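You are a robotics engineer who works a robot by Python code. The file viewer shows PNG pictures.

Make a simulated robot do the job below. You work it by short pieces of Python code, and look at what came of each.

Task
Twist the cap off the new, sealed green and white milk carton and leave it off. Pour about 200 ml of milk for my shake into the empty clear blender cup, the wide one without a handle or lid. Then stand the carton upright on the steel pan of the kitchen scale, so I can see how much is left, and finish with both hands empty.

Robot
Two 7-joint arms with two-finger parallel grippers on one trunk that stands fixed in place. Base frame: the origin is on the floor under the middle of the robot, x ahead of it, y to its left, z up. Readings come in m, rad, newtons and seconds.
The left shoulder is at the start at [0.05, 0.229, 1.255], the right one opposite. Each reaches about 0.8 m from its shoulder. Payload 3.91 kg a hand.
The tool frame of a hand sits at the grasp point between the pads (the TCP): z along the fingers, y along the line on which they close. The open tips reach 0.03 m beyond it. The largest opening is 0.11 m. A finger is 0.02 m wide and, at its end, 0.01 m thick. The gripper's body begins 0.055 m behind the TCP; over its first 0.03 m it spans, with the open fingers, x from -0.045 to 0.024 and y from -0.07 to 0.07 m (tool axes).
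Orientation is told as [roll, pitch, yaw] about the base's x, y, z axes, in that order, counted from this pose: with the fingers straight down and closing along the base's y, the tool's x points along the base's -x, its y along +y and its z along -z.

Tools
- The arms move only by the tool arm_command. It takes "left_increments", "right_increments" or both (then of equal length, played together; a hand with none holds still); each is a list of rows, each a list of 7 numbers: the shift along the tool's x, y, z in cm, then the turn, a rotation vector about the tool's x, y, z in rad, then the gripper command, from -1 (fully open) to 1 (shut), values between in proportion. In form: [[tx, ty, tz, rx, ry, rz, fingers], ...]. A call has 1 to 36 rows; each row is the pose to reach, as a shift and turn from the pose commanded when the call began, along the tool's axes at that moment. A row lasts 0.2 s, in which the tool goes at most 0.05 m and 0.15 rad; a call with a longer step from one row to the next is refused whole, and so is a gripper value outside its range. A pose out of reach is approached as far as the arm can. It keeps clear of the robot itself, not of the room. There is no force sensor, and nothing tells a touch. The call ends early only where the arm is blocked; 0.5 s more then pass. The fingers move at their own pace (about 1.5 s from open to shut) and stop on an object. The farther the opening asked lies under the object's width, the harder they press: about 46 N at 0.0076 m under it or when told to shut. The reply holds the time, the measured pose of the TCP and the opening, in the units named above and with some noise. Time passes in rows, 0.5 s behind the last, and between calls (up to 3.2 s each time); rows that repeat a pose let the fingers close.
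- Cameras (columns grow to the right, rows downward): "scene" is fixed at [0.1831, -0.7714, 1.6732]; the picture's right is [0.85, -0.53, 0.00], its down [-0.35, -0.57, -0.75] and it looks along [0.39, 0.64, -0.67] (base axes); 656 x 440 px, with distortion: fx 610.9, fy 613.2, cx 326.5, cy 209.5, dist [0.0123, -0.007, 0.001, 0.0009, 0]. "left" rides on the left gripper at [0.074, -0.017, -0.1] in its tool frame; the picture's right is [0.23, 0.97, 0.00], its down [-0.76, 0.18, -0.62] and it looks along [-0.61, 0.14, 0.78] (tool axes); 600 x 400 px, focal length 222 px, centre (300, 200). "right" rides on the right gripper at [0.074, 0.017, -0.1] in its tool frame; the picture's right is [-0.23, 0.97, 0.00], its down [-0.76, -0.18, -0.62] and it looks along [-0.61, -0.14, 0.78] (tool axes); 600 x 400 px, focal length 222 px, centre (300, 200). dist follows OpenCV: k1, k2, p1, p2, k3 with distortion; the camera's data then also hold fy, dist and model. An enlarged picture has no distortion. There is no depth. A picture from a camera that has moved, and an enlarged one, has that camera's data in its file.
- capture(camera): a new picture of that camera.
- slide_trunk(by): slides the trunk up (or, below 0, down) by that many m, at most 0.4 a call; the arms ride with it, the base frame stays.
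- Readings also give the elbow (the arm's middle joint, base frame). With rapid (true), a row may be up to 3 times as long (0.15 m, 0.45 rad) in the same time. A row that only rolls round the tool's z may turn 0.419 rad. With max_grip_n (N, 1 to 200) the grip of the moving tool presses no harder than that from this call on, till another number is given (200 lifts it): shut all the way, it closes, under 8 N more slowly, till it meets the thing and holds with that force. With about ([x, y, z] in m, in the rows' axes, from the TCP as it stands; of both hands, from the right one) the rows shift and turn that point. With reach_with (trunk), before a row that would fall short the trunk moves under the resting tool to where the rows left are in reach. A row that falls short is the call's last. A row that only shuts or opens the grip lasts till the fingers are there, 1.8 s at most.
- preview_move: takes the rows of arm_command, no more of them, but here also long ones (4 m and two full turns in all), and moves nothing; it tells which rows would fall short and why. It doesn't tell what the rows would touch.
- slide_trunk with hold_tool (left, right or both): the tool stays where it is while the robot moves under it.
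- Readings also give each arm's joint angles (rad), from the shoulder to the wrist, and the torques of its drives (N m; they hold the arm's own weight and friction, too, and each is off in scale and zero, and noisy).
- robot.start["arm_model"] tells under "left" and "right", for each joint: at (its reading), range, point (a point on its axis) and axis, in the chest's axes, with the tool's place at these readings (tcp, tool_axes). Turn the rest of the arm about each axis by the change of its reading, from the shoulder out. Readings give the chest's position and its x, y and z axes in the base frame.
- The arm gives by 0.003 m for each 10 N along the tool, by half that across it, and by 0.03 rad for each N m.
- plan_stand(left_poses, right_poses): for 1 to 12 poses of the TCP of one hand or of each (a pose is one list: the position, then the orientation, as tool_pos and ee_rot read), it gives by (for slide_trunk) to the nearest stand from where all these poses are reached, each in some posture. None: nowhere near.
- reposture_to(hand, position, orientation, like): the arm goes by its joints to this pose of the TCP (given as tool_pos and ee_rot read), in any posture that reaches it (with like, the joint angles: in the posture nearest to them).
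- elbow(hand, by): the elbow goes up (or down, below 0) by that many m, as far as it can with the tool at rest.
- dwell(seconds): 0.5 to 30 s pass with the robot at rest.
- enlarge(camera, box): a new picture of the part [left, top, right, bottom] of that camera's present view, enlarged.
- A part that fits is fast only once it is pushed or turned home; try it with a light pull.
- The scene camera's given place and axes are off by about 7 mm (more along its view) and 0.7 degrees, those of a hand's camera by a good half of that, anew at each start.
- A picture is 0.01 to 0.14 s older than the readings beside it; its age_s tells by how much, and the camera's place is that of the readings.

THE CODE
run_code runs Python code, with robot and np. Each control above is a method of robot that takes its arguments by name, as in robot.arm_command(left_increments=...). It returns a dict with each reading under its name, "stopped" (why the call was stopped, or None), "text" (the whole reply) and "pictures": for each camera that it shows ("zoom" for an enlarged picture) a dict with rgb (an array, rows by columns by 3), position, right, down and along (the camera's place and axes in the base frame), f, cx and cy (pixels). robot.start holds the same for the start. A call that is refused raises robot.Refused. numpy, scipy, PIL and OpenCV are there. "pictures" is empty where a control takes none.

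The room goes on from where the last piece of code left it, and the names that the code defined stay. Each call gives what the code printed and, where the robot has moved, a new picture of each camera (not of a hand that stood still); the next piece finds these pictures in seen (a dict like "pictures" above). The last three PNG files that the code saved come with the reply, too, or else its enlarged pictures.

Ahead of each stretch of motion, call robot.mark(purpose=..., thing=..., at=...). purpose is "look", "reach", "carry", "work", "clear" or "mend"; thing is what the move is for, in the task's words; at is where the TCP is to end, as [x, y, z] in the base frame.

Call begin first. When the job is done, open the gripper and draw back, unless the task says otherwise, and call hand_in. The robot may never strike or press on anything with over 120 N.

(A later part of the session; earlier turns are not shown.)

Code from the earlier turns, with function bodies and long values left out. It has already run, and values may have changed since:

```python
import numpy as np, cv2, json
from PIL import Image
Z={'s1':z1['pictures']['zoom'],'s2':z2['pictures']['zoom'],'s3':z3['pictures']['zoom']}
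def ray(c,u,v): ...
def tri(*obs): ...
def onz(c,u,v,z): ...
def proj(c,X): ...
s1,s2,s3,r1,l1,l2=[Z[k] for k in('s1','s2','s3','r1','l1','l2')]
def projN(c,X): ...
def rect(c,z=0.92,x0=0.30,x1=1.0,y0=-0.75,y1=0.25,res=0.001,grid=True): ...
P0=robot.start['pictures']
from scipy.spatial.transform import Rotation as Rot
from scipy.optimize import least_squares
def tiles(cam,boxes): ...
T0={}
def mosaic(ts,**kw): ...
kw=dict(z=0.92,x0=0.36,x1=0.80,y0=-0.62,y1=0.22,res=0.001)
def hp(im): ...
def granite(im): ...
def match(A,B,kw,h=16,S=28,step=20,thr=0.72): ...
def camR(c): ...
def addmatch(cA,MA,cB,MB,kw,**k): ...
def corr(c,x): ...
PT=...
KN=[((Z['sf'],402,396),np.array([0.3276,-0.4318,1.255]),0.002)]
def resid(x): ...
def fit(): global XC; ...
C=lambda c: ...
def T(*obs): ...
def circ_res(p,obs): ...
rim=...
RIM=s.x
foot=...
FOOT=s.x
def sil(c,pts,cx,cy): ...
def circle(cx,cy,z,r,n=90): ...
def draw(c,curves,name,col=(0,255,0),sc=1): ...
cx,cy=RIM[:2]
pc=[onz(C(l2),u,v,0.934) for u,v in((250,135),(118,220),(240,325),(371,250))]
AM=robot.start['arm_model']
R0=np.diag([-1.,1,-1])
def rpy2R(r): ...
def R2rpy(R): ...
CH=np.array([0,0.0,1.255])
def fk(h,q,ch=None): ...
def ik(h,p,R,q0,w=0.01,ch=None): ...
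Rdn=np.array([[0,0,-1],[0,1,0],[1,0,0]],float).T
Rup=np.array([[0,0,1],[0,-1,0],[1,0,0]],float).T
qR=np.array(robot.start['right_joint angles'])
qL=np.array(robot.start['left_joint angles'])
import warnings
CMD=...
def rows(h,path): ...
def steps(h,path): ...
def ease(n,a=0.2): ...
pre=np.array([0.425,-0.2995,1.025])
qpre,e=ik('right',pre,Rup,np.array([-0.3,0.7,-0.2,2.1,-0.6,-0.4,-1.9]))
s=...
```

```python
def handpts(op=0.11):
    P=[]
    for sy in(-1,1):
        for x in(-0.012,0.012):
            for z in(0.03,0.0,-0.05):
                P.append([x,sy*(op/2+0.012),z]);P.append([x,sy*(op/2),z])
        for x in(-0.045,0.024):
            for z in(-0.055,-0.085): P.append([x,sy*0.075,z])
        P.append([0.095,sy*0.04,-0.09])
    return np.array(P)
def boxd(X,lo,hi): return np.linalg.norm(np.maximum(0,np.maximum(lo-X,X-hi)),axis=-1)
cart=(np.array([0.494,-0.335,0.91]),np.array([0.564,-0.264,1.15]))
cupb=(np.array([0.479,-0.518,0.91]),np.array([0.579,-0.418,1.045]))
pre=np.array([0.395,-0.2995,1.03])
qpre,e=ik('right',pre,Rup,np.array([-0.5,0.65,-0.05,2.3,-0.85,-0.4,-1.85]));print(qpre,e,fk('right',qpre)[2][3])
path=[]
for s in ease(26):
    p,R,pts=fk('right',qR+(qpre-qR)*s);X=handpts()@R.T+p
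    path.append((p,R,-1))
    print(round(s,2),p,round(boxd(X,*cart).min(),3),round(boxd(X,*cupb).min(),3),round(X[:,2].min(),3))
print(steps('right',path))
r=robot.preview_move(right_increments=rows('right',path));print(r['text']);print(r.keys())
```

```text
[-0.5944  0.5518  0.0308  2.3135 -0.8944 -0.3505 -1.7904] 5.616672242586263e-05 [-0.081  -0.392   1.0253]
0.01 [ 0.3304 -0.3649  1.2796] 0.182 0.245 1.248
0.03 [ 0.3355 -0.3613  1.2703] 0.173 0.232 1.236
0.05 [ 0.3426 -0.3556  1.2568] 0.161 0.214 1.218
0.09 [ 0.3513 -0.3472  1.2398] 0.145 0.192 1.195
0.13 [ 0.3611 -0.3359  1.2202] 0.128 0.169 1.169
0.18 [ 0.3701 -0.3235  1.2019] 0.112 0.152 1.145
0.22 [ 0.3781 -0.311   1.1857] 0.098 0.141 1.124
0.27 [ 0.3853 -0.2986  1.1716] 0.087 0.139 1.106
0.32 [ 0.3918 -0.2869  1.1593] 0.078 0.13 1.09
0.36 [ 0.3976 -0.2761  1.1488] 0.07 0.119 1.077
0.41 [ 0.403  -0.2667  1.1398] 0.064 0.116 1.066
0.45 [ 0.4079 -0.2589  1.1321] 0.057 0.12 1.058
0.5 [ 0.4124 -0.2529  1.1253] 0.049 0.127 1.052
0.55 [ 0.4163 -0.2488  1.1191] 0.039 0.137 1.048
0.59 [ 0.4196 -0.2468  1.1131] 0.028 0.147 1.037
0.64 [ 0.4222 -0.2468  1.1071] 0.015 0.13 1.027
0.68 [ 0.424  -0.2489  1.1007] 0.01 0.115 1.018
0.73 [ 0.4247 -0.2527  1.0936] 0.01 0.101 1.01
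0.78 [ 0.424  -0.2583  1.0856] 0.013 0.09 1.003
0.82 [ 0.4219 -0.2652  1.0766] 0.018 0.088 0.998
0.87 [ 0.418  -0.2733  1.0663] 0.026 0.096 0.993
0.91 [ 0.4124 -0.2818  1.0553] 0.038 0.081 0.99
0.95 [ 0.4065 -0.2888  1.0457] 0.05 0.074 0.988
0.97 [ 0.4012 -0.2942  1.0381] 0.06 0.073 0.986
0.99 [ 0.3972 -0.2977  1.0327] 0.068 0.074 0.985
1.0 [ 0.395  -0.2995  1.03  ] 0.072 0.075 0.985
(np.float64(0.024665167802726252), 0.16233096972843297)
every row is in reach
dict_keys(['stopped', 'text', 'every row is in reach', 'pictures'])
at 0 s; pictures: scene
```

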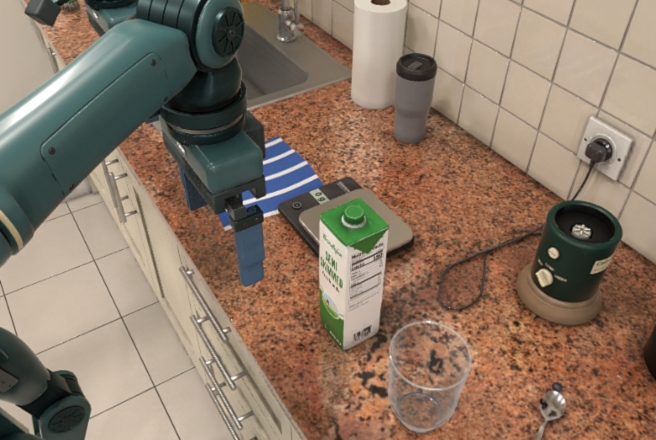

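```python
def Rx(a): return Rot.from_rotvec([a,0,0]).as_matrix()
def Ry(a): return Rot.from_rotvec([0,a,0]).as_matrix()
def Rz(a): return Rot.from_rotvec([0,0,a]).as_matrix()
def sm(t): t=np.clip(t,0,1);return t*t*(3-2*t)
end=np.array([0.44,-0.2995,1.022])
path=[];ss=ease(32,0.15);pstart=CMD['right'][0];q=qR.copy()
for s in ss:
    u=min(1,s/0.97)
    p,R,pts=fk('right',qR+(qpre-qR)*u)
    if u>=1: R=Rup
    R=Rot.from_matrix(R).as_matrix()
    x=pstart[0]+(0.392-pstart[0])*np.sin(min(1,s/0.75)*np.pi/2)+(end[0]-0.392)*sm((s-0.75)/0.5)*2
    y=0.5*p[1]+0.5*(pstart[1]+(end[1]-pstart[1])*np.sin(min(1,s/0.6)*np.pi/2))
    z=pstart[2]+(end[2]-pstart[2])*(1-(1-s)**1.5)
    P=np.array([x,y,z]);X=handpts()@R.T+P
    q,e=ik('right',P,R,q,w=0.02)
    path.append((P,R,-1))
    print(round(s,2),P,round(boxd(X,*cart).min(),3),round(boxd(X,*cupb).min(),3),round(X[:,2].min(),3),q.round(2))
print(steps('right',path))
print(robot.preview_move(right_increments=rows('right',path))['text'])
g=np.array([0.529,-0.2995,1.022])
for a in(1.0,2.2,-1.5):
    print(a,robot.preview_move(right_increments=rows('right',path+[(g,Rup,-1),(g,Rx(a/2)@Rup,-1),(g,Rx(a)@Rup,-1)]))['text'])
```

```text
0.01 [ 0.3286 -0.3653  1.2821] 0.185 0.248 1.251 [ 0.05  2.08  0.36  1.93 -0.92  1.71 -2.64]
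0.02 [ 0.3306 -0.3626  1.2764] 0.18 0.241 1.242 [ 0.05  2.06  0.35  1.94 -0.92  1.69 -2.62]
0.04 [ 0.3335 -0.3582  1.2678] 0.174 0.229 1.23 [ 0.06  2.02  0.34  1.95 -0.92  1.65 -2.6 ]
0.07 [ 0.3375 -0.3522  1.2566] 0.165 0.215 1.214 [ 0.06  1.97  0.32  1.97 -0.91  1.61 -2.57]
0.11 [ 0.3422 -0.3446  1.2432] 0.155 0.199 1.195 [ 0.07  1.9   0.3   1.99 -0.91  1.55 -2.53]
0.14 [ 0.3468 -0.3368  1.2301] 0.145 0.185 1.177 [ 0.09  1.82  0.27  2.01 -0.92  1.51 -2.48]
0.18 [ 0.3513 -0.329   1.2173] 0.136 0.173 1.16 [ 0.12  1.72  0.24  2.03 -0.95  1.47 -2.43]
0.22 [ 0.3557 -0.3212  1.2047] 0.126 0.164 1.143 [ 0.13  1.58  0.24  2.05 -1.    1.47 -2.35]
0.25 [ 0.3599 -0.3137  1.1924] 0.117 0.159 1.128 [ 0.09  1.44  0.3   2.07 -1.06  1.47 -2.28]
0.29 [ 0.364  -0.3065  1.1804] 0.108 0.156 1.113 [ 0.03  1.33  0.36  2.08 -1.11  1.45 -2.22]
0.32 [ 0.3678 -0.2998  1.1687] 0.099 0.15 1.098 [-0.03  1.24  0.4   2.1  -1.14  1.41 -2.18]
0.36 [ 0.3715 -0.2936  1.1573] 0.091 0.139 1.085 [-0.08  1.15  0.42  2.12 -1.16  1.36 -2.15]
0.39 [ 0.3749 -0.2882  1.1463] 0.083 0.133 1.073 [-0.13  1.07  0.44  2.13 -1.19  1.3  -2.12]
0.43 [ 0.378  -0.2834  1.1355] 0.074 0.132 1.061 [-0.18  0.99  0.45  2.14 -1.21  1.24 -2.09]
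0.46 [ 0.3808 -0.2796  1.1251] 0.065 0.135 1.051 [-0.22  0.92  0.45  2.15 -1.23  1.18 -2.06]
0.5 [ 0.3834 -0.2765  1.115 ] 0.057 0.141 1.042 [-0.26  0.84  0.45  2.16 -1.24  1.12 -2.04]
0.54 [ 0.3856 -0.2744  1.1052] 0.051 0.149 1.034 [-0.29  0.77  0.45  2.16 -1.26  1.06 -2.01]
0.57 [ 0.3875 -0.2733  1.0959] 0.048 0.133 1.02 [-0.33  0.7   0.44  2.17 -1.27  0.99 -1.99]
0.61 [ 0.3891 -0.2731  1.0869] 0.045 0.118 1.007 [-0.36  0.63  0.43  2.17 -1.28  0.93 -1.96]
0.64 [ 0.3904 -0.2736  1.0783] 0.043 0.106 0.996 [-0.39  0.56  0.42  2.18 -1.29  0.87 -1.93]
0.68 [ 0.3913 -0.2747  1.0701] 0.043 0.098 0.987 [-0.42  0.49  0.41  2.18 -1.3   0.8  -1.9 ]
0.71 [ 0.3918 -0.2764  1.0624] 0.043 0.094 0.979 [-0.44  0.43  0.4   2.19 -1.31  0.73 -1.86]
0.75 [ 0.392  -0.2787  1.0551] 0.044 0.095 0.973 [-0.47  0.37  0.38  2.2  -1.33  0.66 -1.81]
0.78 [ 0.3933 -0.2814  1.0483] 0.046 0.1 0.968 [-0.49  0.32  0.36  2.2  -1.36  0.58 -1.75]
0.82 [ 0.3971 -0.2844  1.0421] 0.045 0.09 0.966 [-0.5   0.28  0.33  2.21 -1.42  0.49 -1.65]
0.86 [ 0.403  -0.2878  1.0365] 0.044 0.079 0.966 [-0.49  0.25  0.3   2.21 -1.52  0.4  -1.51]
0.89 [ 0.4106 -0.2914  1.0315] 0.043 0.071 0.967 [-0.46  0.16  0.29  2.21 -1.73  0.38 -1.3 ]
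0.93 [ 0.4195 -0.295   1.0272] 0.04 0.063 0.971 [-0.4   0.01  0.32  2.21 -1.94  0.43 -1.12]
0.96 [ 0.4275 -0.2981  1.0244] 0.039 0.057 0.976 [-0.34 -0.13  0.36  2.21 -2.11  0.49 -1.  ]
0.98 [ 0.4337 -0.2995  1.0229] 0.036 0.054 0.978 [-0.3  -0.19  0.37  2.21 -2.18  0.51 -0.96]
0.99 [ 0.4379 -0.2995  1.0222] 0.033 0.053 0.977 [-0.29 -0.19  0.37  2.2  -2.19  0.51 -0.95]
1.0 [ 0.44   -0.2995  1.022 ] 0.031 0.052 0.977 [-0.28 -0.19  0.37  2.19 -2.19  0.51 -0.95]
(np.float64(0.016077287427415494), 0.13105429322085016)
every row is in reach
1.0 every row is in reach
2.2 every row is in reach
-1.5 every row is in reach
at 0 s; pictures: scene
```

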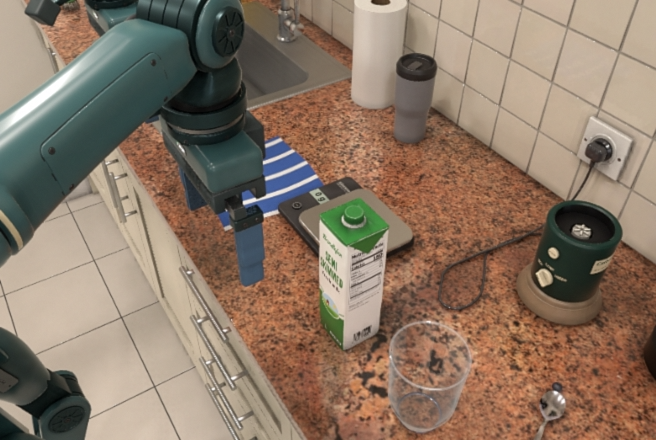

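```python
U=np.array([0.47,-0.14,1.04])
later=[(g,Rup,1),(U,Rup,1),(np.array([0.529,-0.35,1.06]),Rx(0.8)@Rup,1),(np.array([0.529,-0.33,1.08]),Rx(1.45)@Rup,1),(np.array([0.55,-0.3,1.08]),Rup,1),(np.array([0.653,-0.139,1.045]),Rup,1)]
t=robot.preview_move(right_increments=rows('right',path[1::2]+later))['text'];print(t)
LAST={}
def go(left=None,right=None,**kw):
    a={}
    if left is not None: a['left_increments']=rows('left',left)
    if right is not None: a['right_increments']=rows('right',right)
    r=robot.arm_command(**a,**kw)
    for h,pa in(('left',left),('right',right)):
        if pa is not None: CMD[h]=[np.array(pa[-1][0]),pa[-1][1],pa[-1][2]]
    LAST['r']=r
    print('t',r['clock'],'stopped',r['stopped'])
    for h in('left','right'):
        R=rpy2R(r[h+'_ee_rot'])
        print(h,np.array(r[h+'_tool_pos']),'dp mm',((np.array(r[h+'_tool_pos'])-CMD[h][0])*1000).round(1),'dR',Rot.from_matrix(R@CMD[h][1].T).as_rotvec().round(3),'op',r[h+'_opening'])
        print('   q',r[h+'_joint angles'],'tau',r[h+'_joint torques'],'el',r[h+'_elbow'])
    if r['stopped']: print(r['text'])
    return r
if 'every row' in t:
    robot.mark(purpose='reach',thing='milk carton',at=[0.529,-0.2995,1.022])
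    r=go(right=path);print(r['text'])
```

```text
every row is in reach
t 7.2 stopped None
left [ 0.3481 -0.0576  1.2775] dp mm [0. 0. 0.] dR [0. 0. 0.] op 0.1098
   q [2.058, 0.084, -1.421, 1.55, -1.08, 1.751, -1.592] tau [10.86, 2.25, 4.95, -2.79, 0.05, -0.02, 0.0] el [0.3248, 0.2355, 1.4033]
right [ 0.4391 -0.2983  1.0217] dp mm [-0.9  1.2 -0.3] dR [ 0.004 -0.004 -0.001] op 0.11
   q [-0.394, 0.672, -0.117, 2.187, -0.916, -0.452, -1.681] tau [2.29, 4.49, 2.15, 6.91, -0.34, 0.1, -0.05] el [-0.0241, -0.4208, 1.0209]
clock: 7.2
left_tool_pos: [0.3481, -0.0576, 1.2775]
left_ee_rot: [-0.002, 0.001, 0.001]
left_opening: 0.1098
left_joint angles: [2.058, 0.084, -1.421, 1.55, -1.08, 1.751, -1.592]
left_joint torques: [10.86, 2.25, 4.95, -2.79, 0.05, -0.02, 0.0]
left_elbow: [0.3248, 0.2355, 1.4033]
right_tool_pos: [0.4391, -0.2983, 1.0217]
right_ee_rot: [-2.352, 1.565, 0.789]
right_opening: 0.11
right_joint angles: [-0.394, 0.672, -0.117, 2.187, -0.916, -0.452, -1.681]
right_joint torques: [2.29, 4.49, 2.15, 6.91, -0.34, 0.1, -0.05]
right_elbow: [-0.0241, -0.4208, 1.0209]
right joints allow a turn about the tool's z of: [4.014, -1.745]
trunk travel left (down, up): [-0.475, 0.028]
chest position: [0.0, 0.0009, 1.2553]
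chest axes: [[1.0, 0.0, 0.0], [0.0, 1.0, 0.0], [0.0, 0.0, 1.0]]
at 7 s; pictures: scene, right
```

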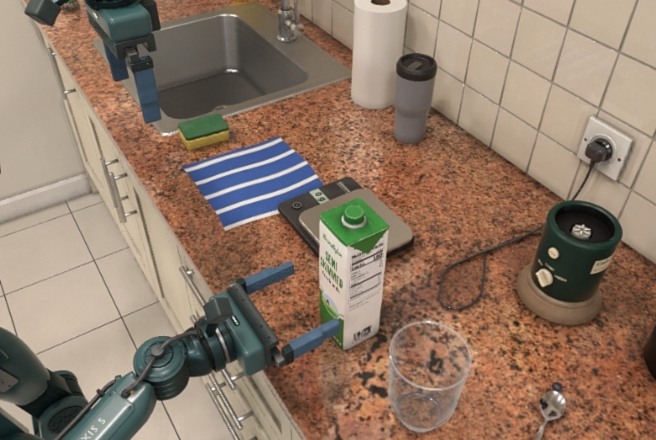

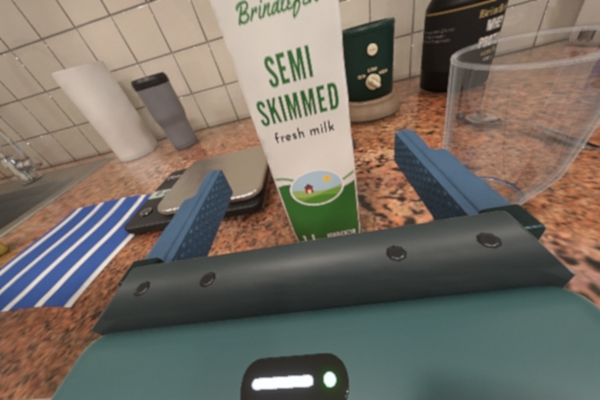

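```python
def cur(cam):
    p=dict(robot.capture(camera=cam)['pictures'][cam]);p['cam']=cam;return p
P1={'right':dict(seen['right'],cam='right'),'scene':dict(seen['scene'],cam='scene')}
T1={'right':tiles('right',[[330,110,570,270],[0,130,240,290]]),'scene':tiles('scene',[[150,170,390,330]])}
kw2=dict(kw,z=0.911)
Ms=mosaic(T0['scene']+T1['scene'],**kw2);Mr=mosaic(T1['right'],**kw2)
addmatch(P0['scene'],Ms,P1['right'],Mr,kw2,thr=0.65)
Z['r2']=tiles('right',[[190,0,400,250]])[0]
Z['sf2']=tiles('scene',[[230,250,360,370]])[0]
Z['sf3']=tiles('scene',[[90,30,200,130]])[0]
```

```text
scene right 61 [ 0.0103 -0.0123  0.    ] [0.0031 0.0007 0.    ]
at 7 s; pictures: 037_zoom.png, 038_zoom.png, 039_zoom.png
```

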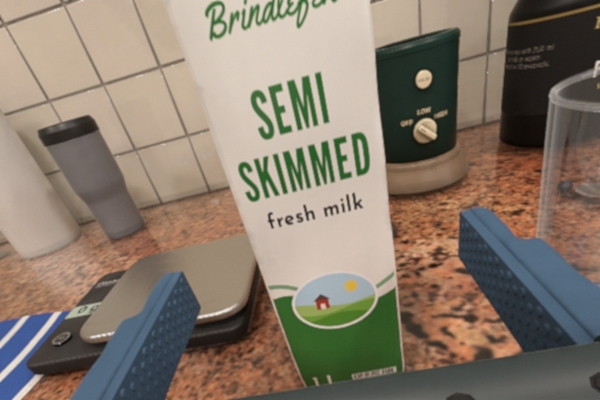

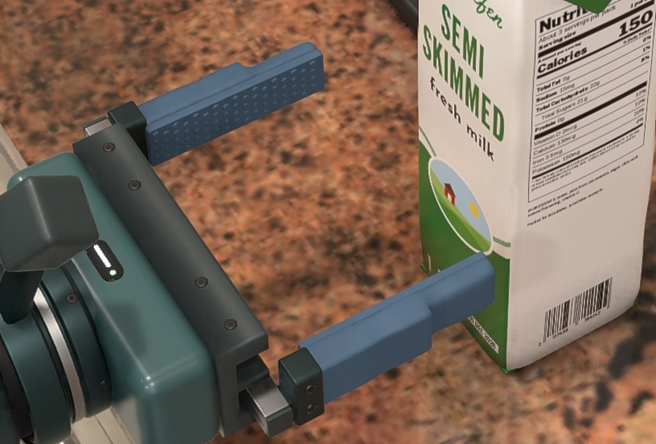

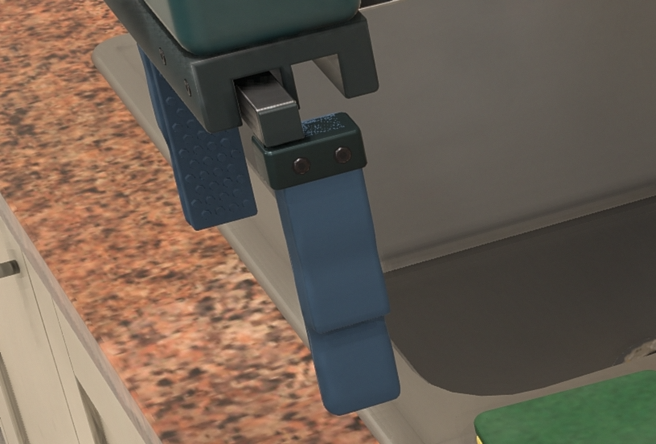

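```python
def meas(h,r=None):
    r=r or LAST['r'];return np.array(r[h+'_tool_pos']),rpy2R(r[h+'_ee_rot'])
pR,RR=meas('right');pL,RL=meas('left')
KN+=[((Z['sf2'],323.5,72),pR+RR@[0,-0.055,0.03],0.001),((Z['sf3'],226,223),pL+RL@[0,0.055,0.03],0.001),((Z['sf3'],366,406.5),pL+RL@[0,-0.065,0.03],0.002)]
PT.append([(Z['sbot'],186,78),(Z['r2'],322,302),(r1,419,108),(l1,457,134)])
PT.append([(Z['sbot'],229,106),(Z['r2'],351,286),(r1,393,121),(l1,424,134)])
PT.append([(s3,150,168),(l2,428,196),(Z['r2'],62,340)])
fit();zc=XC[18]
for o in PT: print(T(*o))
for (c,u,v),X,s in KN:
    p,d=ray(C(c),u,v);print('kn',(X-p-((X-p)@d)*d)*1000)
print('bot',[onz(C(Z['sbot']),u,v,zc) for u,v in((284,386),(138,205),(506,270))])
def onx(c,u,v,x):
    p,d=ray(c,u,v);return p+d*(x-p[0])/d[0]
for u,v in((167,0),(369,0),(228,180),(387,180),(281,330),(401,330)): print(onx(C(Z['r2']),u,v,0.498))
RIM=least_squares(circ_res,RIM,args=(rim,),loss='soft_l1',f_scale=0.0005).x;FOOT=least_squares(circ_res,FOOT,args=(foot,),loss='soft_l1',f_scale=0.0005).x;print(RIM,FOOT)
```

```text
[[ 0.0002  0.0073  0.0042  0.0072  0.0153  0.0052]
 [-0.0041  0.0011  0.0035  0.0048  0.001   0.0015]
 [ 0.0011  0.002  -0.0051 -0.0008  0.0009 -0.004 ]] 0.9112797181686481 rms 0.20476106387292295
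sd [0.0012 0.0011 0.0013 0.0011 0.0012 0.0008 0.0005 0.0005 0.0009 0.001
 0.0008 0.0008 0.0005 0.0008 0.001  0.0011 0.0009 0.001  0.0008]
(array([ 0.4973, -0.3327,  1.1321]), [0.0001709129533486882, 0.0007927970926952594, 0.0006362779553579809])
(array([ 0.4979, -0.2665,  1.1308]), [0.0007283006000387745, 0.0010975977428069174, 0.0017886081089909685])
(array([ 0.5616, -0.3341,  1.1324]), [0.0003446526620148774, 0.0003446526620147831])
(array([ 0.5285, -0.3004,  1.1464]), [0.0014830300100743214, 0.0014830300100742689])
(array([ 0.5962, -0.0322,  0.9304]), [2.5520765101883578e-05, 2.5520765101742994e-05])
(array([ 0.6493, -0.0244,  0.9282]), [0.0004681353999429807, 0.00046813539994301024])
(array([ 0.4957, -0.2931,  0.9844]), [8.25056433012397e-05, 0.0009873275035581033, 0.0006599511365131401, 0.0005651524391748382])
(array([ 0.4966, -0.3099,  0.991 ]), [0.00038875106074409644, 0.0006320108197588674, 0.00022576489232230986, 0.0005452357991249933])
(array([ 0.5964, -0.0318,  0.9296]), [0.0003754110685915074, 0.0004857653770351884, 0.0006937377115503103])
kn [ 0.0682 -0.2745 -0.2046]
kn [-0.5949 -0.3225 -0.5322]
kn [0.0607 0.0551 0.1258]
kn [ 0.5277 -0.1539 -0.031 ]
bot [array([ 0.4988, -0.3315,  0.9113]), array([ 0.4981, -0.2687,  0.9113]), array([ 0.5621, -0.3321,  0.9113])]
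[ 0.498  -0.269   1.1142]
[ 0.498  -0.3338  1.0989]
[ 0.498  -0.2676  1.0554]
[ 0.498  -0.334   1.0397]
[ 0.498  -0.2667  0.9698]
[ 0.498  -0.3337  0.9539]
[ 0.5299 -0.4695  1.0448  0.0501] [ 0.5298 -0.4697  0.9132  0.0304]
at 7 s; pictures: none, as the robot has not moved
```

```python
def line(h,p1,R1=None,g1=None,n=8,a=0.25,start=None):
    p0,Q0,g0=start or CMD[h];R1=Q0 if R1 is None else R1;g1=g0 if g1 is None else g1
    rv=Rot.from_matrix(R1@Q0.T).as_rotvec()
    return [(p0+(np.array(p1)-p0)*s,Rot.from_rotvec(rv*s).as_matrix()@Q0,g0+(g1-g0)*s) for s in ease(n,a)]
G=np.array([0.529,-0.3005,1.022])
robot.mark(purpose='reach',thing='milk carton',at=G.tolist())
pa=line('right',G,Rup,-0.72,n=8)
pa+=[(G,Rup,1.0)]
r=go(right=pa,max_grip_n=28)
```

```text
t 10.6 stopped None
left [ 0.3481 -0.0576  1.2775] dp mm [0. 0. 0.] dR [0. 0. 0.] op 0.1098
   q [2.058, 0.084, -1.421, 1.55, -1.08, 1.751, -1.592] tau [11.11, 2.0, 5.23, -2.87, 0.08, -0.06, 0.01] el [0.3248, 0.2355, 1.4033]
right [ 0.5273 -0.2999  1.0213] dp mm [-1.7  0.6 -0.7] dR [ 0.007  0.001 -0.002] op 0.0671
   q [-0.023, 0.691, -0.297, 1.941, -0.75, -0.468, -1.754] tau [4.47, 4.24, 2.88, 6.77, -0.46, 0.2, -0.03] el [0.0613, -0.4211, 1.015]
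at 11 s; pictures: scene, right
```

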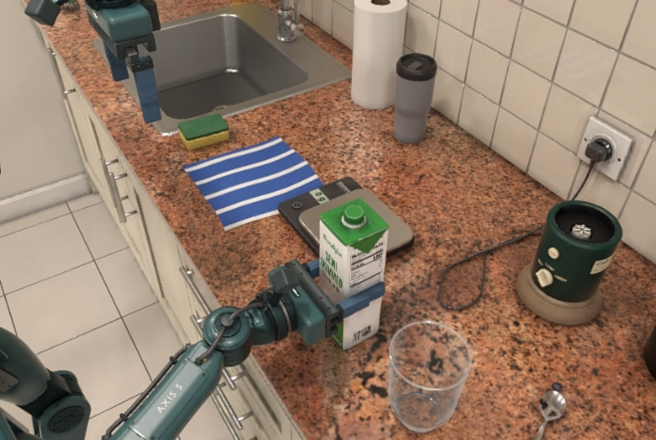

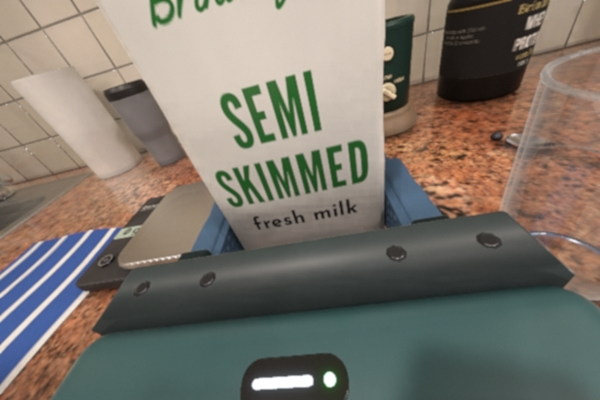

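```python
GRASP=meas('right')
Z['g']=tiles('scene',[[305,190,405,260]])[0]
Z['gr']=cur('right')
print('cap now',onz(C(Z['g']),322,137,1.1464))
U=np.array([0.465,-0.135,1.042])
for yaw in(0,-1.2,-1.4):
    q,e=ik('left',np.array([U[0],U[1],1.185]),Rz(yaw)@R0,qL+[0,0,0,0,0,0,yaw]);print(yaw,q,e,fk('left',q)[2][3])
def pathR():
    p0=CMD['right'][0];out=[];n=16
    for i,s in enumerate(ease(n,0.25)):
        t=(i+1)/n;sxy=sm((t-0.1)/0.9)
        p=p0+(U-p0)*[sxy,sxy,sm(t/0.3)];out.append((p,Rup,1.0))
    return out
pr=pathR()
for yaw in(-1.2,-1.4,-1.6):
    pl=line('left',[U[0],U[1],1.222],Rz(yaw)@R0,0.0,n=16)
    print(yaw,steps('left',pl),steps('right',pr))
    ext=[(np.array([U[0],U[1],1.185]),Rz(yaw+a)@R0,1) for a in(0,1,2,3,4,5,5.5,5.8)]
    print(robot.preview_move(left_increments=rows('left',pl+ext),right_increments=rows('right',pr+[pr[-1]]*len(ext)))['text'])
```

```text
cap now [ 0.5303 -0.2992  1.1464]
0 [ 1.8752 -0.2505 -1.6109  0.9158 -1.2662  1.6585 -1.9676] 0.00022315444136826096 [0.332  0.1328 1.3427]
-1.2 [ 1.7167 -0.2093 -1.3508  1.0529 -1.5685  1.7764 -3.002 ] 0.09402628787389304 [0.3454 0.1455 1.3028]
-1.4 [ 1.7239 -0.153  -1.3762  1.2086 -1.57    1.7265 -3.002 ] 0.23496135183793124 [0.3493 0.1624 1.3051]
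-1.2 (np.float64(0.011780208632689347), 0.09382834571543641) (np.float64(0.018421911315917555), 0.0)
left hand would fall short: row 14, 15, 16, 17 (row 14: joint 7 at its end (1 is at the shoulder); short by 0.005 m and 0.052 rad; another posture of the arm reaches the last pose; with reach_with the robot looks for a place from which the rows are in reach)
-1.4 (np.float64(0.011780208632689347), 0.10945331894882285) (np.float64(0.018421911315917555), 0.0)
left hand would fall short: row 13, 14, 15, 16, 17, 18 (row 13: joint 7 at its end (1 is at the shoulder); short by 0.011 m and 0.105 rad; another posture of the arm reaches the last pose; with reach_with the robot looks for a place from which the rows are in reach)
-1.6 (np.float64(0.011780208632689347), 0.12507829787521116) (np.float64(0.018421911315917555), 0.0)
left hand would fall short: row 12, 13, 14, 15, 16, 17, 18 (row 12: joint 7 at its end (1 is at the shoulder); short by 0.011 m and 0.122 rad; another posture of the arm reaches the last pose; with reach_with the robot looks for a place from which the rows are in reach)
at 11 s; pictures: scene, 042_zoom.png
```

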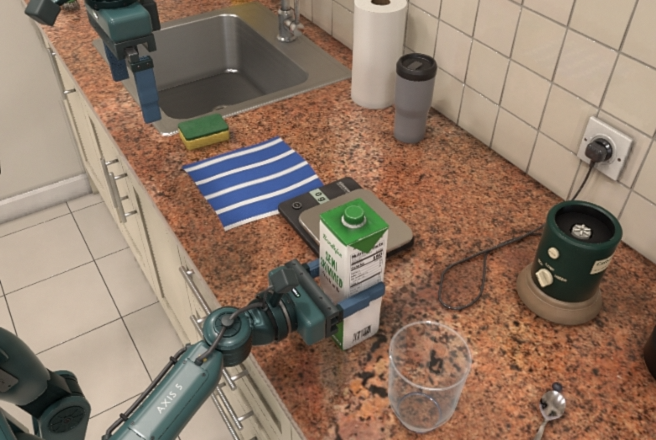

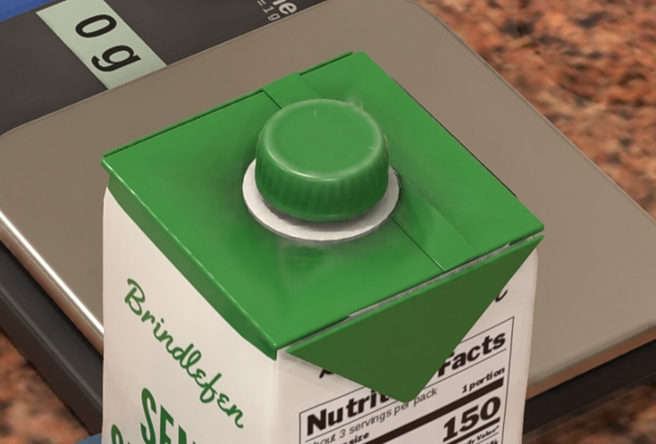

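```python
U=np.array([0.465,-0.115,1.042])
pr=pathR()
for yaw in(-0.8,-0.9,-1.0):
    pl=line('left',[U[0],U[1],1.222],Rz(yaw)@R0,0.0,n=16)
    ext=[(np.array([U[0],U[1],1.185]),Rz(yaw+a)@R0,1) for a in(0,1,2,3,4,5,5.4,5.6,5.7,5.8)]
    print(yaw,robot.preview_move(left_increments=rows('left',pl+ext),right_increments=rows('right',pr+[pr[-1]]*len(ext)))['text'])
```

```text
-0.8 every row is in reach
-0.9 every row is in reach
-1.0 every row is in reach
at 11 s; pictures: scene
```

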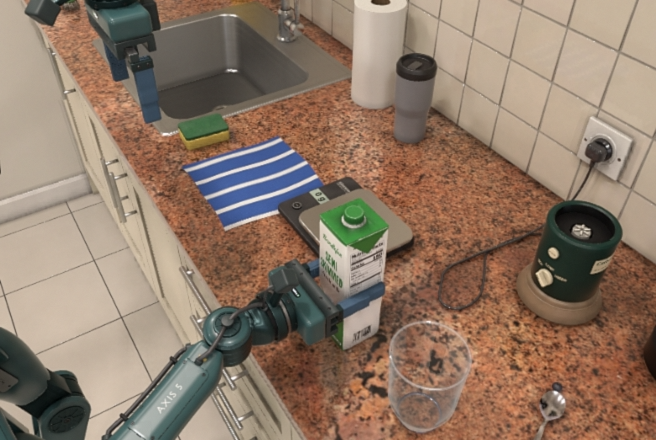

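```python
U=np.array([0.465,-0.115,1.044]);pr=pathR();YAW0=-0.95
pl=line('left',[U[0]+0.001,U[1],1.224],Rz(YAW0)@R0,0.0,n=16)
robot.mark(purpose='carry',thing='milk carton',at=U.tolist())
r=go(left=pl,right=pr)
```

```text
t 14.2 stopped None
left [ 0.464  -0.1162  1.222 ] dp mm [-2.  -1.2 -2. ] dR [ 0.003  0.002 -0.002] op 0.055
   q [1.876, -0.206, -1.468, 0.932, -1.349, 1.782, -2.918] tau [13.5, 2.51, 4.24, -1.2, 0.03, -0.1, 0.04] el [0.3366, 0.1473, 1.3465]
right [ 0.4653 -0.1146  1.045 ] dp mm [0.3 0.4 1. ] dR [ 0.    -0.002 -0.002] op 0.0743
   q [0.024, 0.333, -0.684, 2.135, -0.967, -0.869, -2.039] tau [3.58, -0.05, 0.66, 8.29, -0.52, 0.8, 0.12] el [0.0758, -0.3181, 0.959]
at 14 s; pictures: scene, right, left
```

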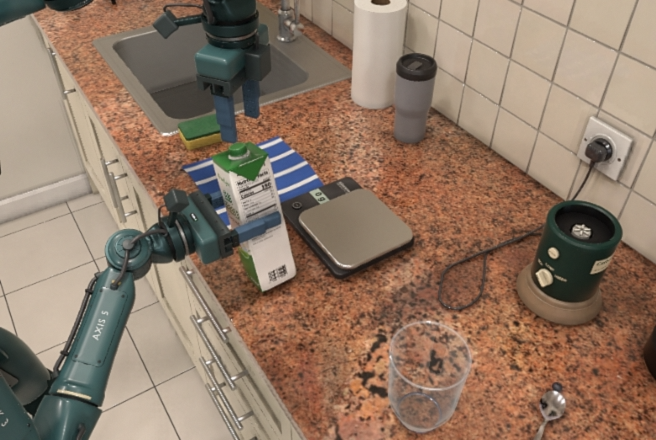

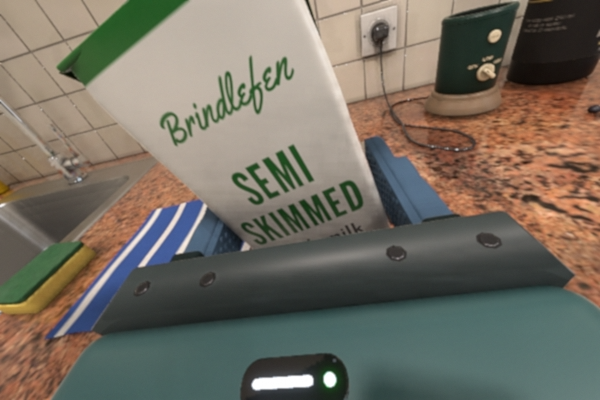

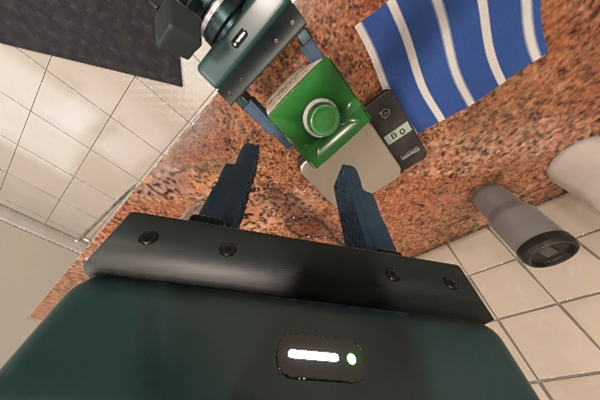

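```python
Z['t1']=tiles('scene',[[170,130,330,300]])[0]
Z['t2']=tiles('left',[[240,30,400,190]])[0]
Z['t3']=tiles('scene',[[220,230,320,305]])[0]
Z['t4']=cur('right')
```

```text
at 14 s; pictures: 054_zoom.png, 055_zoom.png, 056_zoom.png
```

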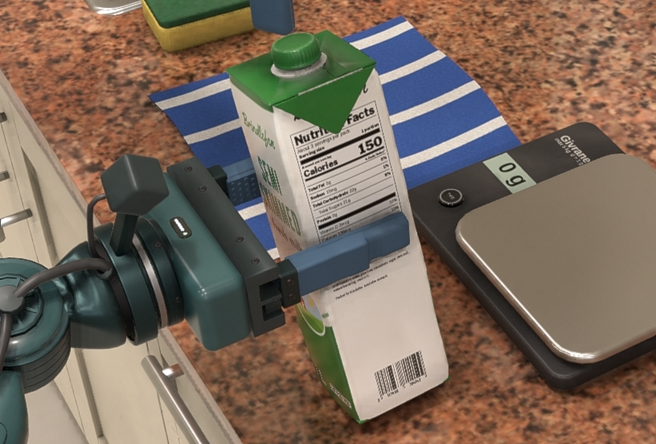

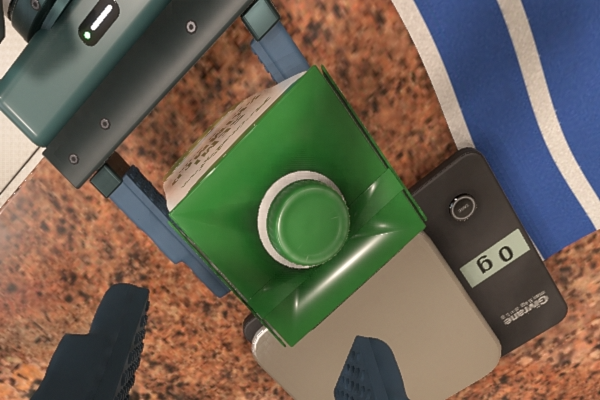

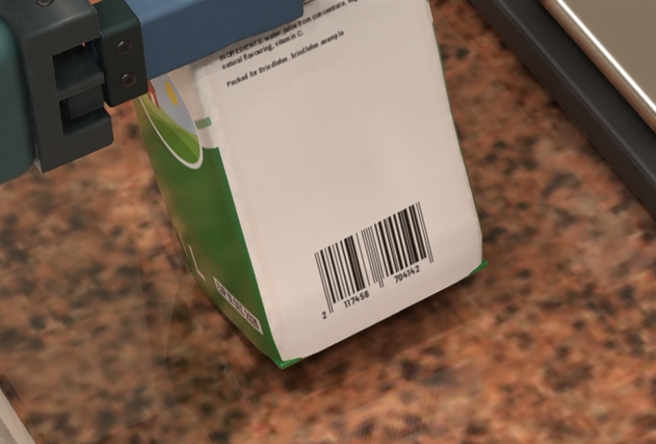

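```python
a=0.0325;b=0.0332;H=0.2205
CM={'tfr':[-a,-b,H],'tfl':[-a,b,H],'trr':[a,-b,H],'trl':[a,b,H],'bfr':[-0.0315,-0.0315,0],'brr':[0.0315,-0.0315,0],'bfl':[-0.0315,0.0315,0],'cap':[0,0,0.2352]}
def fitcarton(obs,x0):
    def f(x):
        R=Rot.from_rotvec(x[3:]).as_matrix();r=[]
        for c,k,u,v in obs:
            p,d=ray(C(c),u,v);X=x[:3]+R@CM[k];r.append(np.cross(X-p,d))
        return np.concatenate(r)
    s=least_squares(f,x0);print('res mm',(np.linalg.norm(s.fun.reshape(-1,3),axis=1)*1000).round(1));return s.x
x=fitcarton([(Z['scap'],'tfr',277,347),(Z['scap'],'tfl',101,157),(Z['scap'],'trr',545,233),(Z['scap'],'trl',356,50),(Z['scap'],'cap',322,137),(Z['sbot'],'bfr',284,386),(Z['sbot'],'bfl',138,205),(Z['sbot'],'brr',506,270),(r1,'tfr',396,285),(r1,'tfl',544,263),(l1,'tfr',208,246),(l1,'tfl',365,268)],[0.53,-0.3,0.911,0,0,0]);print(x)
x=fitcarton([(Z['t1'],'tfr',274,105),(Z['t1'],'tfl',229,69),(Z['t1'],'trr',376,62),(Z['t1'],'trl',326,30),(Z['t3'],'bfr',281,366),(Z['t3'],'brr',487,264),(Z['t2'],'tfr',168,211),(Z['t2'],'tfl',318,66),(Z['t2'],'trl',427,222),(Z['t2'],'trr',289,347),(Z['t2'],'cap',309,223)],[0.47,-0.13,0.911,0,0,0]);print(x,np.degrees(x[3:]))
R=Rot.from_rotvec(x[3:]).as_matrix()
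for sx in(-1,1):
    for sy in(-1,1): print(sx,sy,x[:3]+R@[sx*0.0315,sy*0.0315,0])
pR,RR=meas('right');print('tcp in carton',R.T@(pR-x[:3]))
```

```text
res mm [0.6 0.7 0.8 0.2 0.5 0.3 0.5 0.6 0.6 1.  0.9 1.9]
[ 0.5302 -0.3002  0.911  -0.0026 -0.0009 -0.0004]
res mm [1.2 1.6 1.3 1.2 0.8 0.5 1.1 1.3 0.2 0.5 1.1]
[ 0.4791 -0.1463  0.918  -0.2394 -0.0495 -0.0045] [-13.719   -2.8335  -0.2593]
-1 -1 [ 0.4474 -0.1769  0.9239]
-1 1 [ 0.448  -0.1157  0.909 ]
1 -1 [ 0.5103 -0.1768  0.927 ]
1 1 [ 0.5109 -0.1156  0.9121]
tcp in carton [-0.0075  0.0005  0.1314]
at 14 s; pictures: none, as the robot has not moved
```

```python
def gcmd(w): return 1-w/0.055
G2=np.array([0.479,-0.147,1.026])
robot.mark(purpose='mend',thing='milk carton',at=G2.tolist())
p0=CMD['right'][0]
pa=[(p0,Rup,gcmd(0.079))]+line('right',G2,Rup,gcmd(0.079),n=9,start=[p0,Rup,gcmd(0.079)])
r=go(right=pa,max_grip_n=200)
Z['u1']=tiles('scene',[[170,130,330,300]])[0]
Z['u2']=tiles('left',[[220,40,380,200]])[0]
Z['u3']=tiles('scene',[[220,230,320,305]])[0]
```

```text
t 16.7 stopped None
left [ 0.4653 -0.1164  1.2221] dp mm [-0.7 -1.4 -1.9] dR [ 0.004  0.001 -0.   ] op 0.055
   q [1.876, -0.209, -1.47, 0.927, -1.351, 1.782, -2.92] tau [13.78, 2.14, 4.32, -1.64, 0.03, 0.03, 0.04] el [0.3337, 0.1449, 1.3447]
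right [ 0.4798 -0.1459  1.027 ] dp mm [0.8 1.1 1. ] dR [ 0.002 -0.004 -0.004] op 0.0791
   q [0.01, 0.407, -0.618, 2.087, -0.955, -0.789, -1.944] tau [3.71, 1.1, 1.46, 7.55, -0.67, 0.45, 0.0] el [0.07, -0.3394, 0.9659]
at 17 s; pictures: scene, right, 059_zoom.png, 060_zoom.png, 061_zoom.png
```

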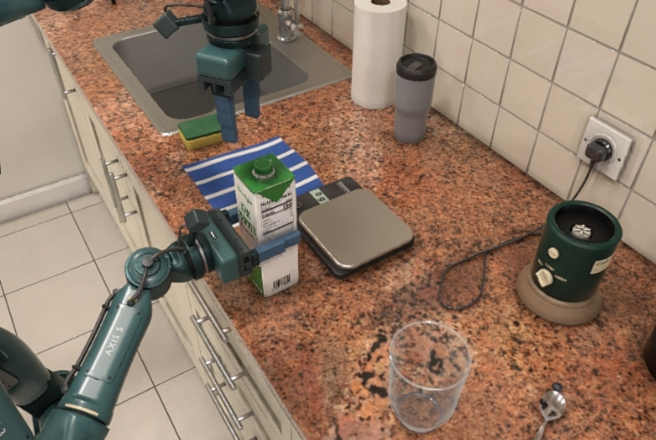

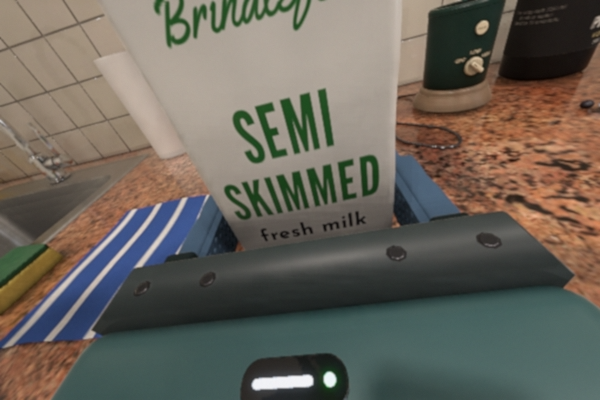

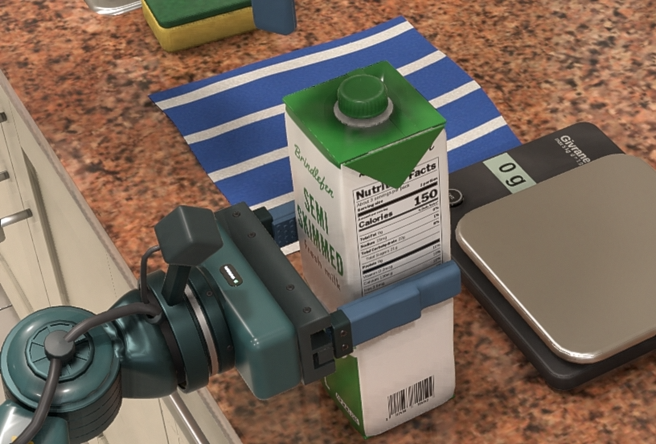

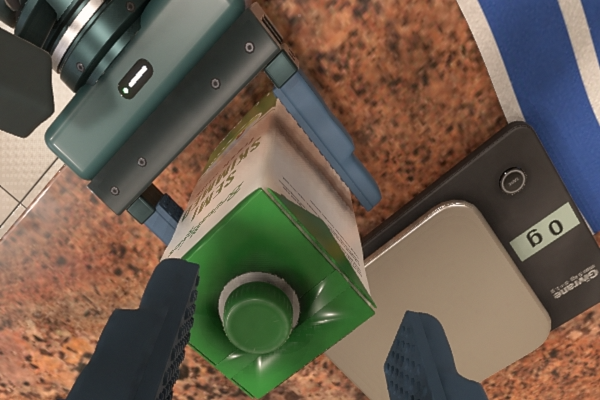

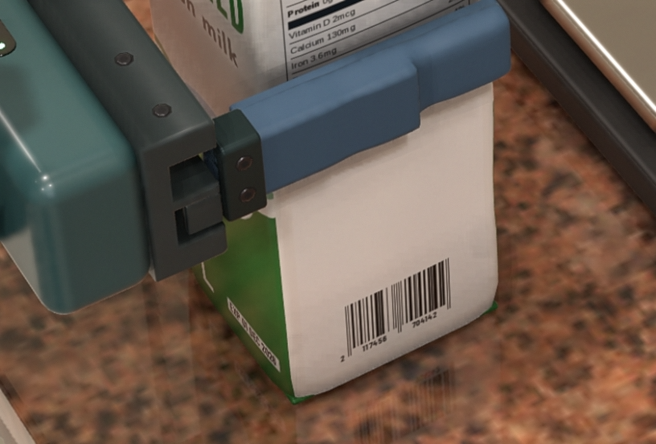

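```python
x=fitcarton([(Z['u1'],'tfr',341,164),(Z['u1'],'tfl',284,98),(Z['u1'],'trr',446,120),(Z['u1'],'trl',383,61),(Z['u3'],'bfr',294,403),(Z['u3'],'brr',497,307),(Z['u2'],'tfl',261,188),(Z['u2'],'trl',374,313),(Z['u2'],'trr',257,399),(Z['u2'],'cap',257,319)],[0.47,-0.13,0.911,0,0,0]);print(x,np.degrees(x[3:]))
Z['v1']=tiles('scene',[[228,145,302,200]])[0]
Z['v2']=tiles('left',[[255,130,355,205]])[0]
```

```text
res mm [0.5 1.  0.9 1.8 0.6 0.4 0.9 1.5 0.9 1.9]
[ 0.4791 -0.1492  0.9125 -0.0003 -0.0007  0.0159] [-0.0182 -0.038   0.9138]
at 17 s; pictures: 063_zoom.png, 064_zoom.png
```

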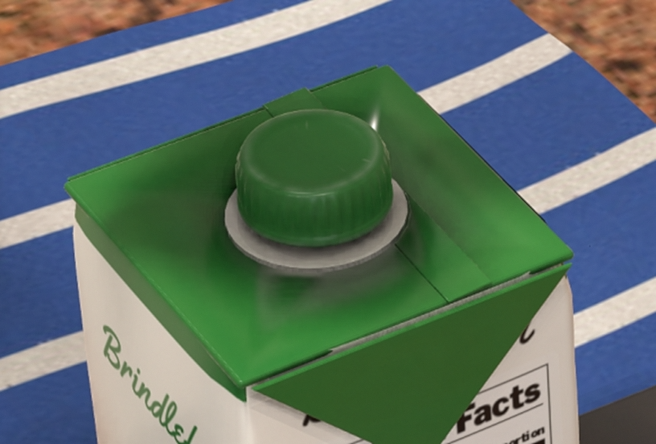

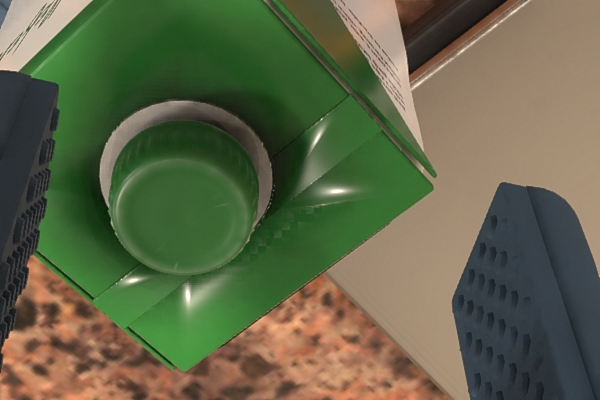

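```python
Pl=cur('left')
Tl=tiles('left',[[330,0,570,160],[340,110,580,270],[100,60,340,220]])
Ml=mosaic(Tl,**kw2);Ms0=mosaic(T0['scene']+T1['scene'],**kw2)
addmatch(P0['scene'],Ms0,Pl,Ml,kw2,thr=0.7)
PT.append([(Z['v1'],65,185),(Z['u2'],261,188)])
PT.append([(Z['v1'],386,66),(Z['v2'],434,186)])
PT.append([(Z['v1'],573,257),(Z['v2'],186,372)])
PT.append([(Z['v1'],312,151),(Z['v2'],184,213)])
PT.append([(s3,150,168),(Z['u2'],513,181)])
fit();zc=XC[18]
for o in PT[-5:]: print(T(*o))
fl=[(Z['v1'],[(224,215),(409,213),(316,271),(250,255),(380,254)]),(Z['v2'],[(186,99),(99,185),(274,185),(125,122),(250,125)])]
s=least_squares(circ_res,[0.479,-0.149,1.133,0.017],args=(fl,));print('flange',s.x,s.fun*1000);FL=s.x
ct=[(Z['v1'],[(312,110),(242,152),(383,150),(313,192)]),(Z['v2'],[(184,153),(114,213),(254,213),(184,273)])]
s=least_squares(circ_res,[0.479,-0.149,1.147,0.013],args=(ct,));print('captop',s.x,s.fun*1000);CT=s.x
draw(Z['v1'],[circle(*FL),circle(*CT),circle(FL[0],FL[1],1.136,0.0143)],'a.png',sc=1.5,col=(255,255,0))
Z['v3']=tiles('scene',[[190,75,290,160]])[0]
pL,RL=meas('left')
cv=[np.array([pL+RL@[sx*0.01,sy*w,0.03] for sx,w in((-1,0.0275),(1,0.0275),(1,0.0375),(-1,0.0375),(-1,0.0275))]) for sy in(-1,1)]
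draw(Z['v3'],cv,'b.png',sc=1.5,col=(255,255,0))
draw(Z['u2'],cv,'c.png',sc=1.5,col=(255,255,0))
```

```text
scene left 104 [ 0.0132 -0.0098  0.    ] [0.0038 0.0038 0.    ]
[[-0.0004  0.006   0.0046  0.0058  0.015   0.0044]
 [-0.0036  0.0005  0.0027  0.0042 -0.0001  0.0002]
 [ 0.0008  0.0001 -0.0053 -0.0023  0.0002 -0.0058]] 0.9125846791035284 rms 0.21434615745536018
sd [0.001  0.0008 0.0013 0.0008 0.0009 0.0006 0.0005 0.0005 0.0004 0.0009
 0.0007 0.0006 0.0004 0.0004 0.0006 0.0008 0.0007 0.0007 0.0004]
(array([ 0.4451, -0.1163,  1.1325]), [0.00012885267795458805, 0.0001288526779547632])
(array([ 0.5101, -0.1152,  1.1327]), [0.00021650140855270146, 0.00021650140855281072])
(array([ 0.5115, -0.1809,  1.1324]), [0.0006899992674405752, 0.0006899992674404958])
(array([ 0.4783, -0.1481,  1.147 ]), [3.1711952417950355e-05, 3.171195241797346e-05])
(array([ 0.5947, -0.0333,  0.9317]), [0.00019389427026151186, 0.00019389427026158244])
flange [ 0.4784 -0.1487  1.1339  0.0161] [ 0.4182 -0.3838  0.1927  0.1249  0.0966 -0.241   0.1984  0.2251 -0.6654
  0.0343]
captop [ 0.4784 -0.1483  1.1472  0.0121] [-0.4176  0.187  -0.0758 -0.2883 -0.031   0.1215  0.3041  0.2002]
at 17 s; pictures: a.png, b.png, c.png
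```

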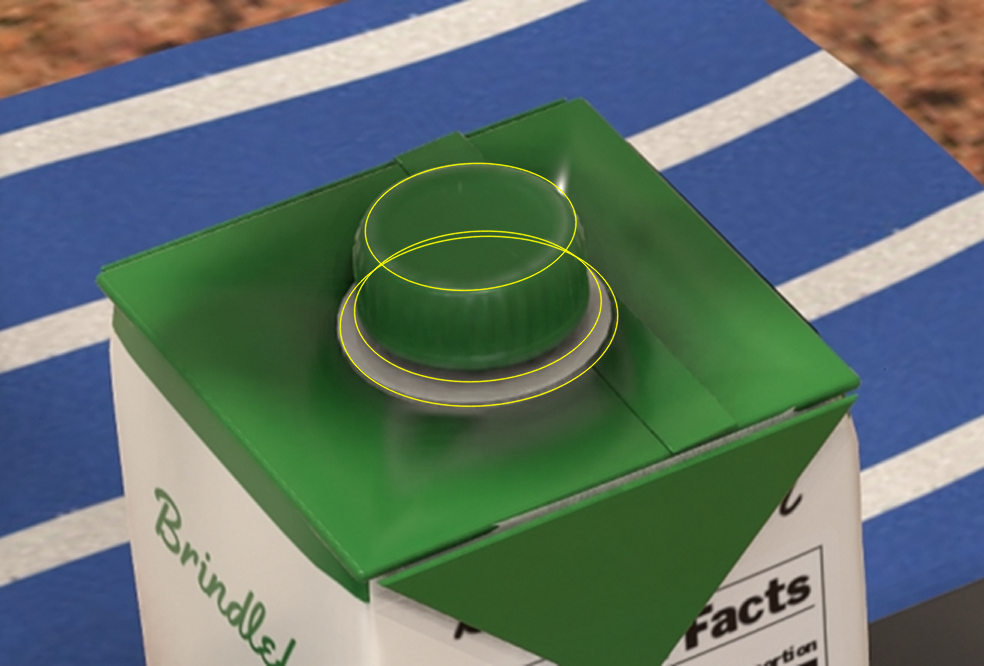

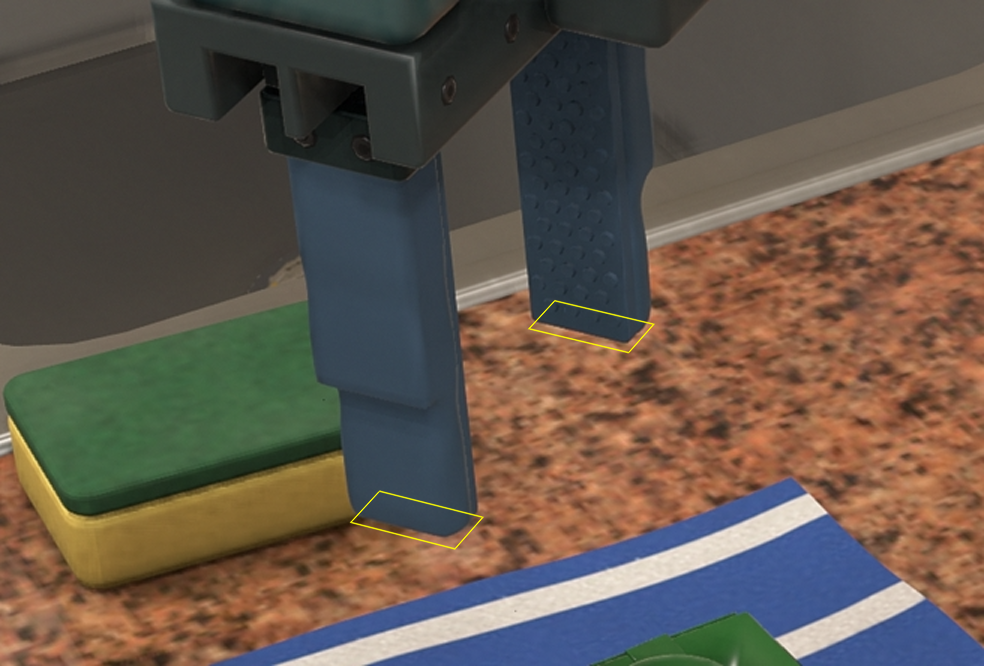

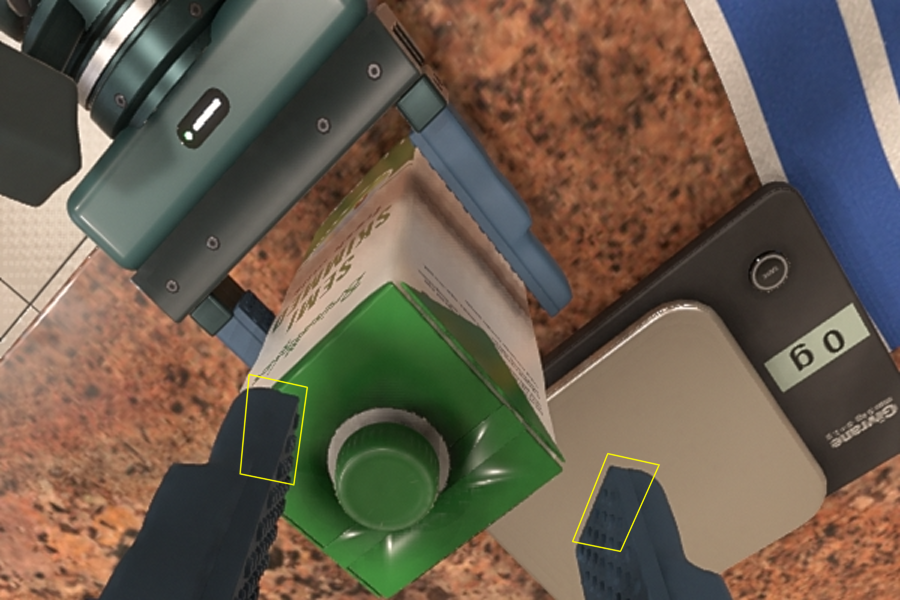

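```python
CAPXY=np.array([0.4784,-0.1485]);offL=np.array([0.0008,0.0012,0.0017])
YAW0=-0.85
tgt=np.r_[CAPXY,1.1665]+offL
p0,Q0,g0=CMD['left'];n=12;pl=[]
for i in range(n):
    t=(i+1)/n;sxy=sm(t/0.6);sz=sm(t)
    pl.append((p0+(tgt-p0)*[sxy,sxy,sz],Rz(-0.95+(YAW0+0.95)*sxy)@R0,gcmd(0.055-0.011*sxy)))
G2=np.array([0.4785,-0.1492,1.024])
pr=line('right',G2,Rup,None,n=2)+[(G2,Rup,1.0)]*(n-2)
ext=[(tgt+[0,0,0.0005*a],Rz(YAW0+a)@R0,1) for a in(0,1,2,3,4,5,5.4,5.6,5.7,5.8)]
t=robot.preview_move(left_increments=rows('left',pl+ext),right_increments=rows('right',pr+[pr[-1]]*len(ext)))['text'];print(t)
for p,_,_ in pl: print(p)
if 'every row' in t:
    robot.mark(purpose='reach',thing='cap of the milk carton',at=tgt.tolist())
    r=go(left=pl,right=pr)
    Z['w1']=tiles('scene',[[222,130,312,200]])[0]
    Z['w2']=tiles('left',[[225,130,375,240]])[0]
```

```text
every row is in reach
[ 0.4667 -0.1167  1.2229]
[ 0.4685 -0.1211  1.2199]
[ 0.471  -0.1271  1.2153]
[ 0.4737 -0.1338  1.2095]
[ 0.4763 -0.1401  1.203 ]
[ 0.4782 -0.1449  1.1961]
[ 0.4792 -0.1472  1.1892]
[ 0.4792 -0.1473  1.1827]
[ 0.4792 -0.1473  1.1769]
[ 0.4792 -0.1473  1.1723]
[ 0.4792 -0.1473  1.1693]
[ 0.4792 -0.1473  1.1682]
t 19.6 stopped None
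left [ 0.4772 -0.1475  1.1655] dp mm [-2.  -0.2 -2.7] dR [ 0.003  0.001 -0.004] op 0.0443
   q [1.787, -0.325, -1.534, 0.78, -1.403, 1.693, -2.876] tau [14.28, 1.92, 4.07, -1.21, 0.1, 0.05, 0.05] el [0.3321, 0.1113, 1.3155]
right [ 0.4789 -0.1484  1.0243] dp mm [0.4 0.8 0.3] dR [ 0.    -0.001 -0.002] op 0.0666
   q [0.005, 0.414, -0.614, 2.086, -0.958, -0.784, -1.936] tau [4.02, 0.93, 1.6, 7.55, -0.72, 0.32, 0.04] el [0.0689, -0.3467, 0.9676]
at 20 s; pictures: scene, right, left, 072_zoom.png, 073_zoom.png
```

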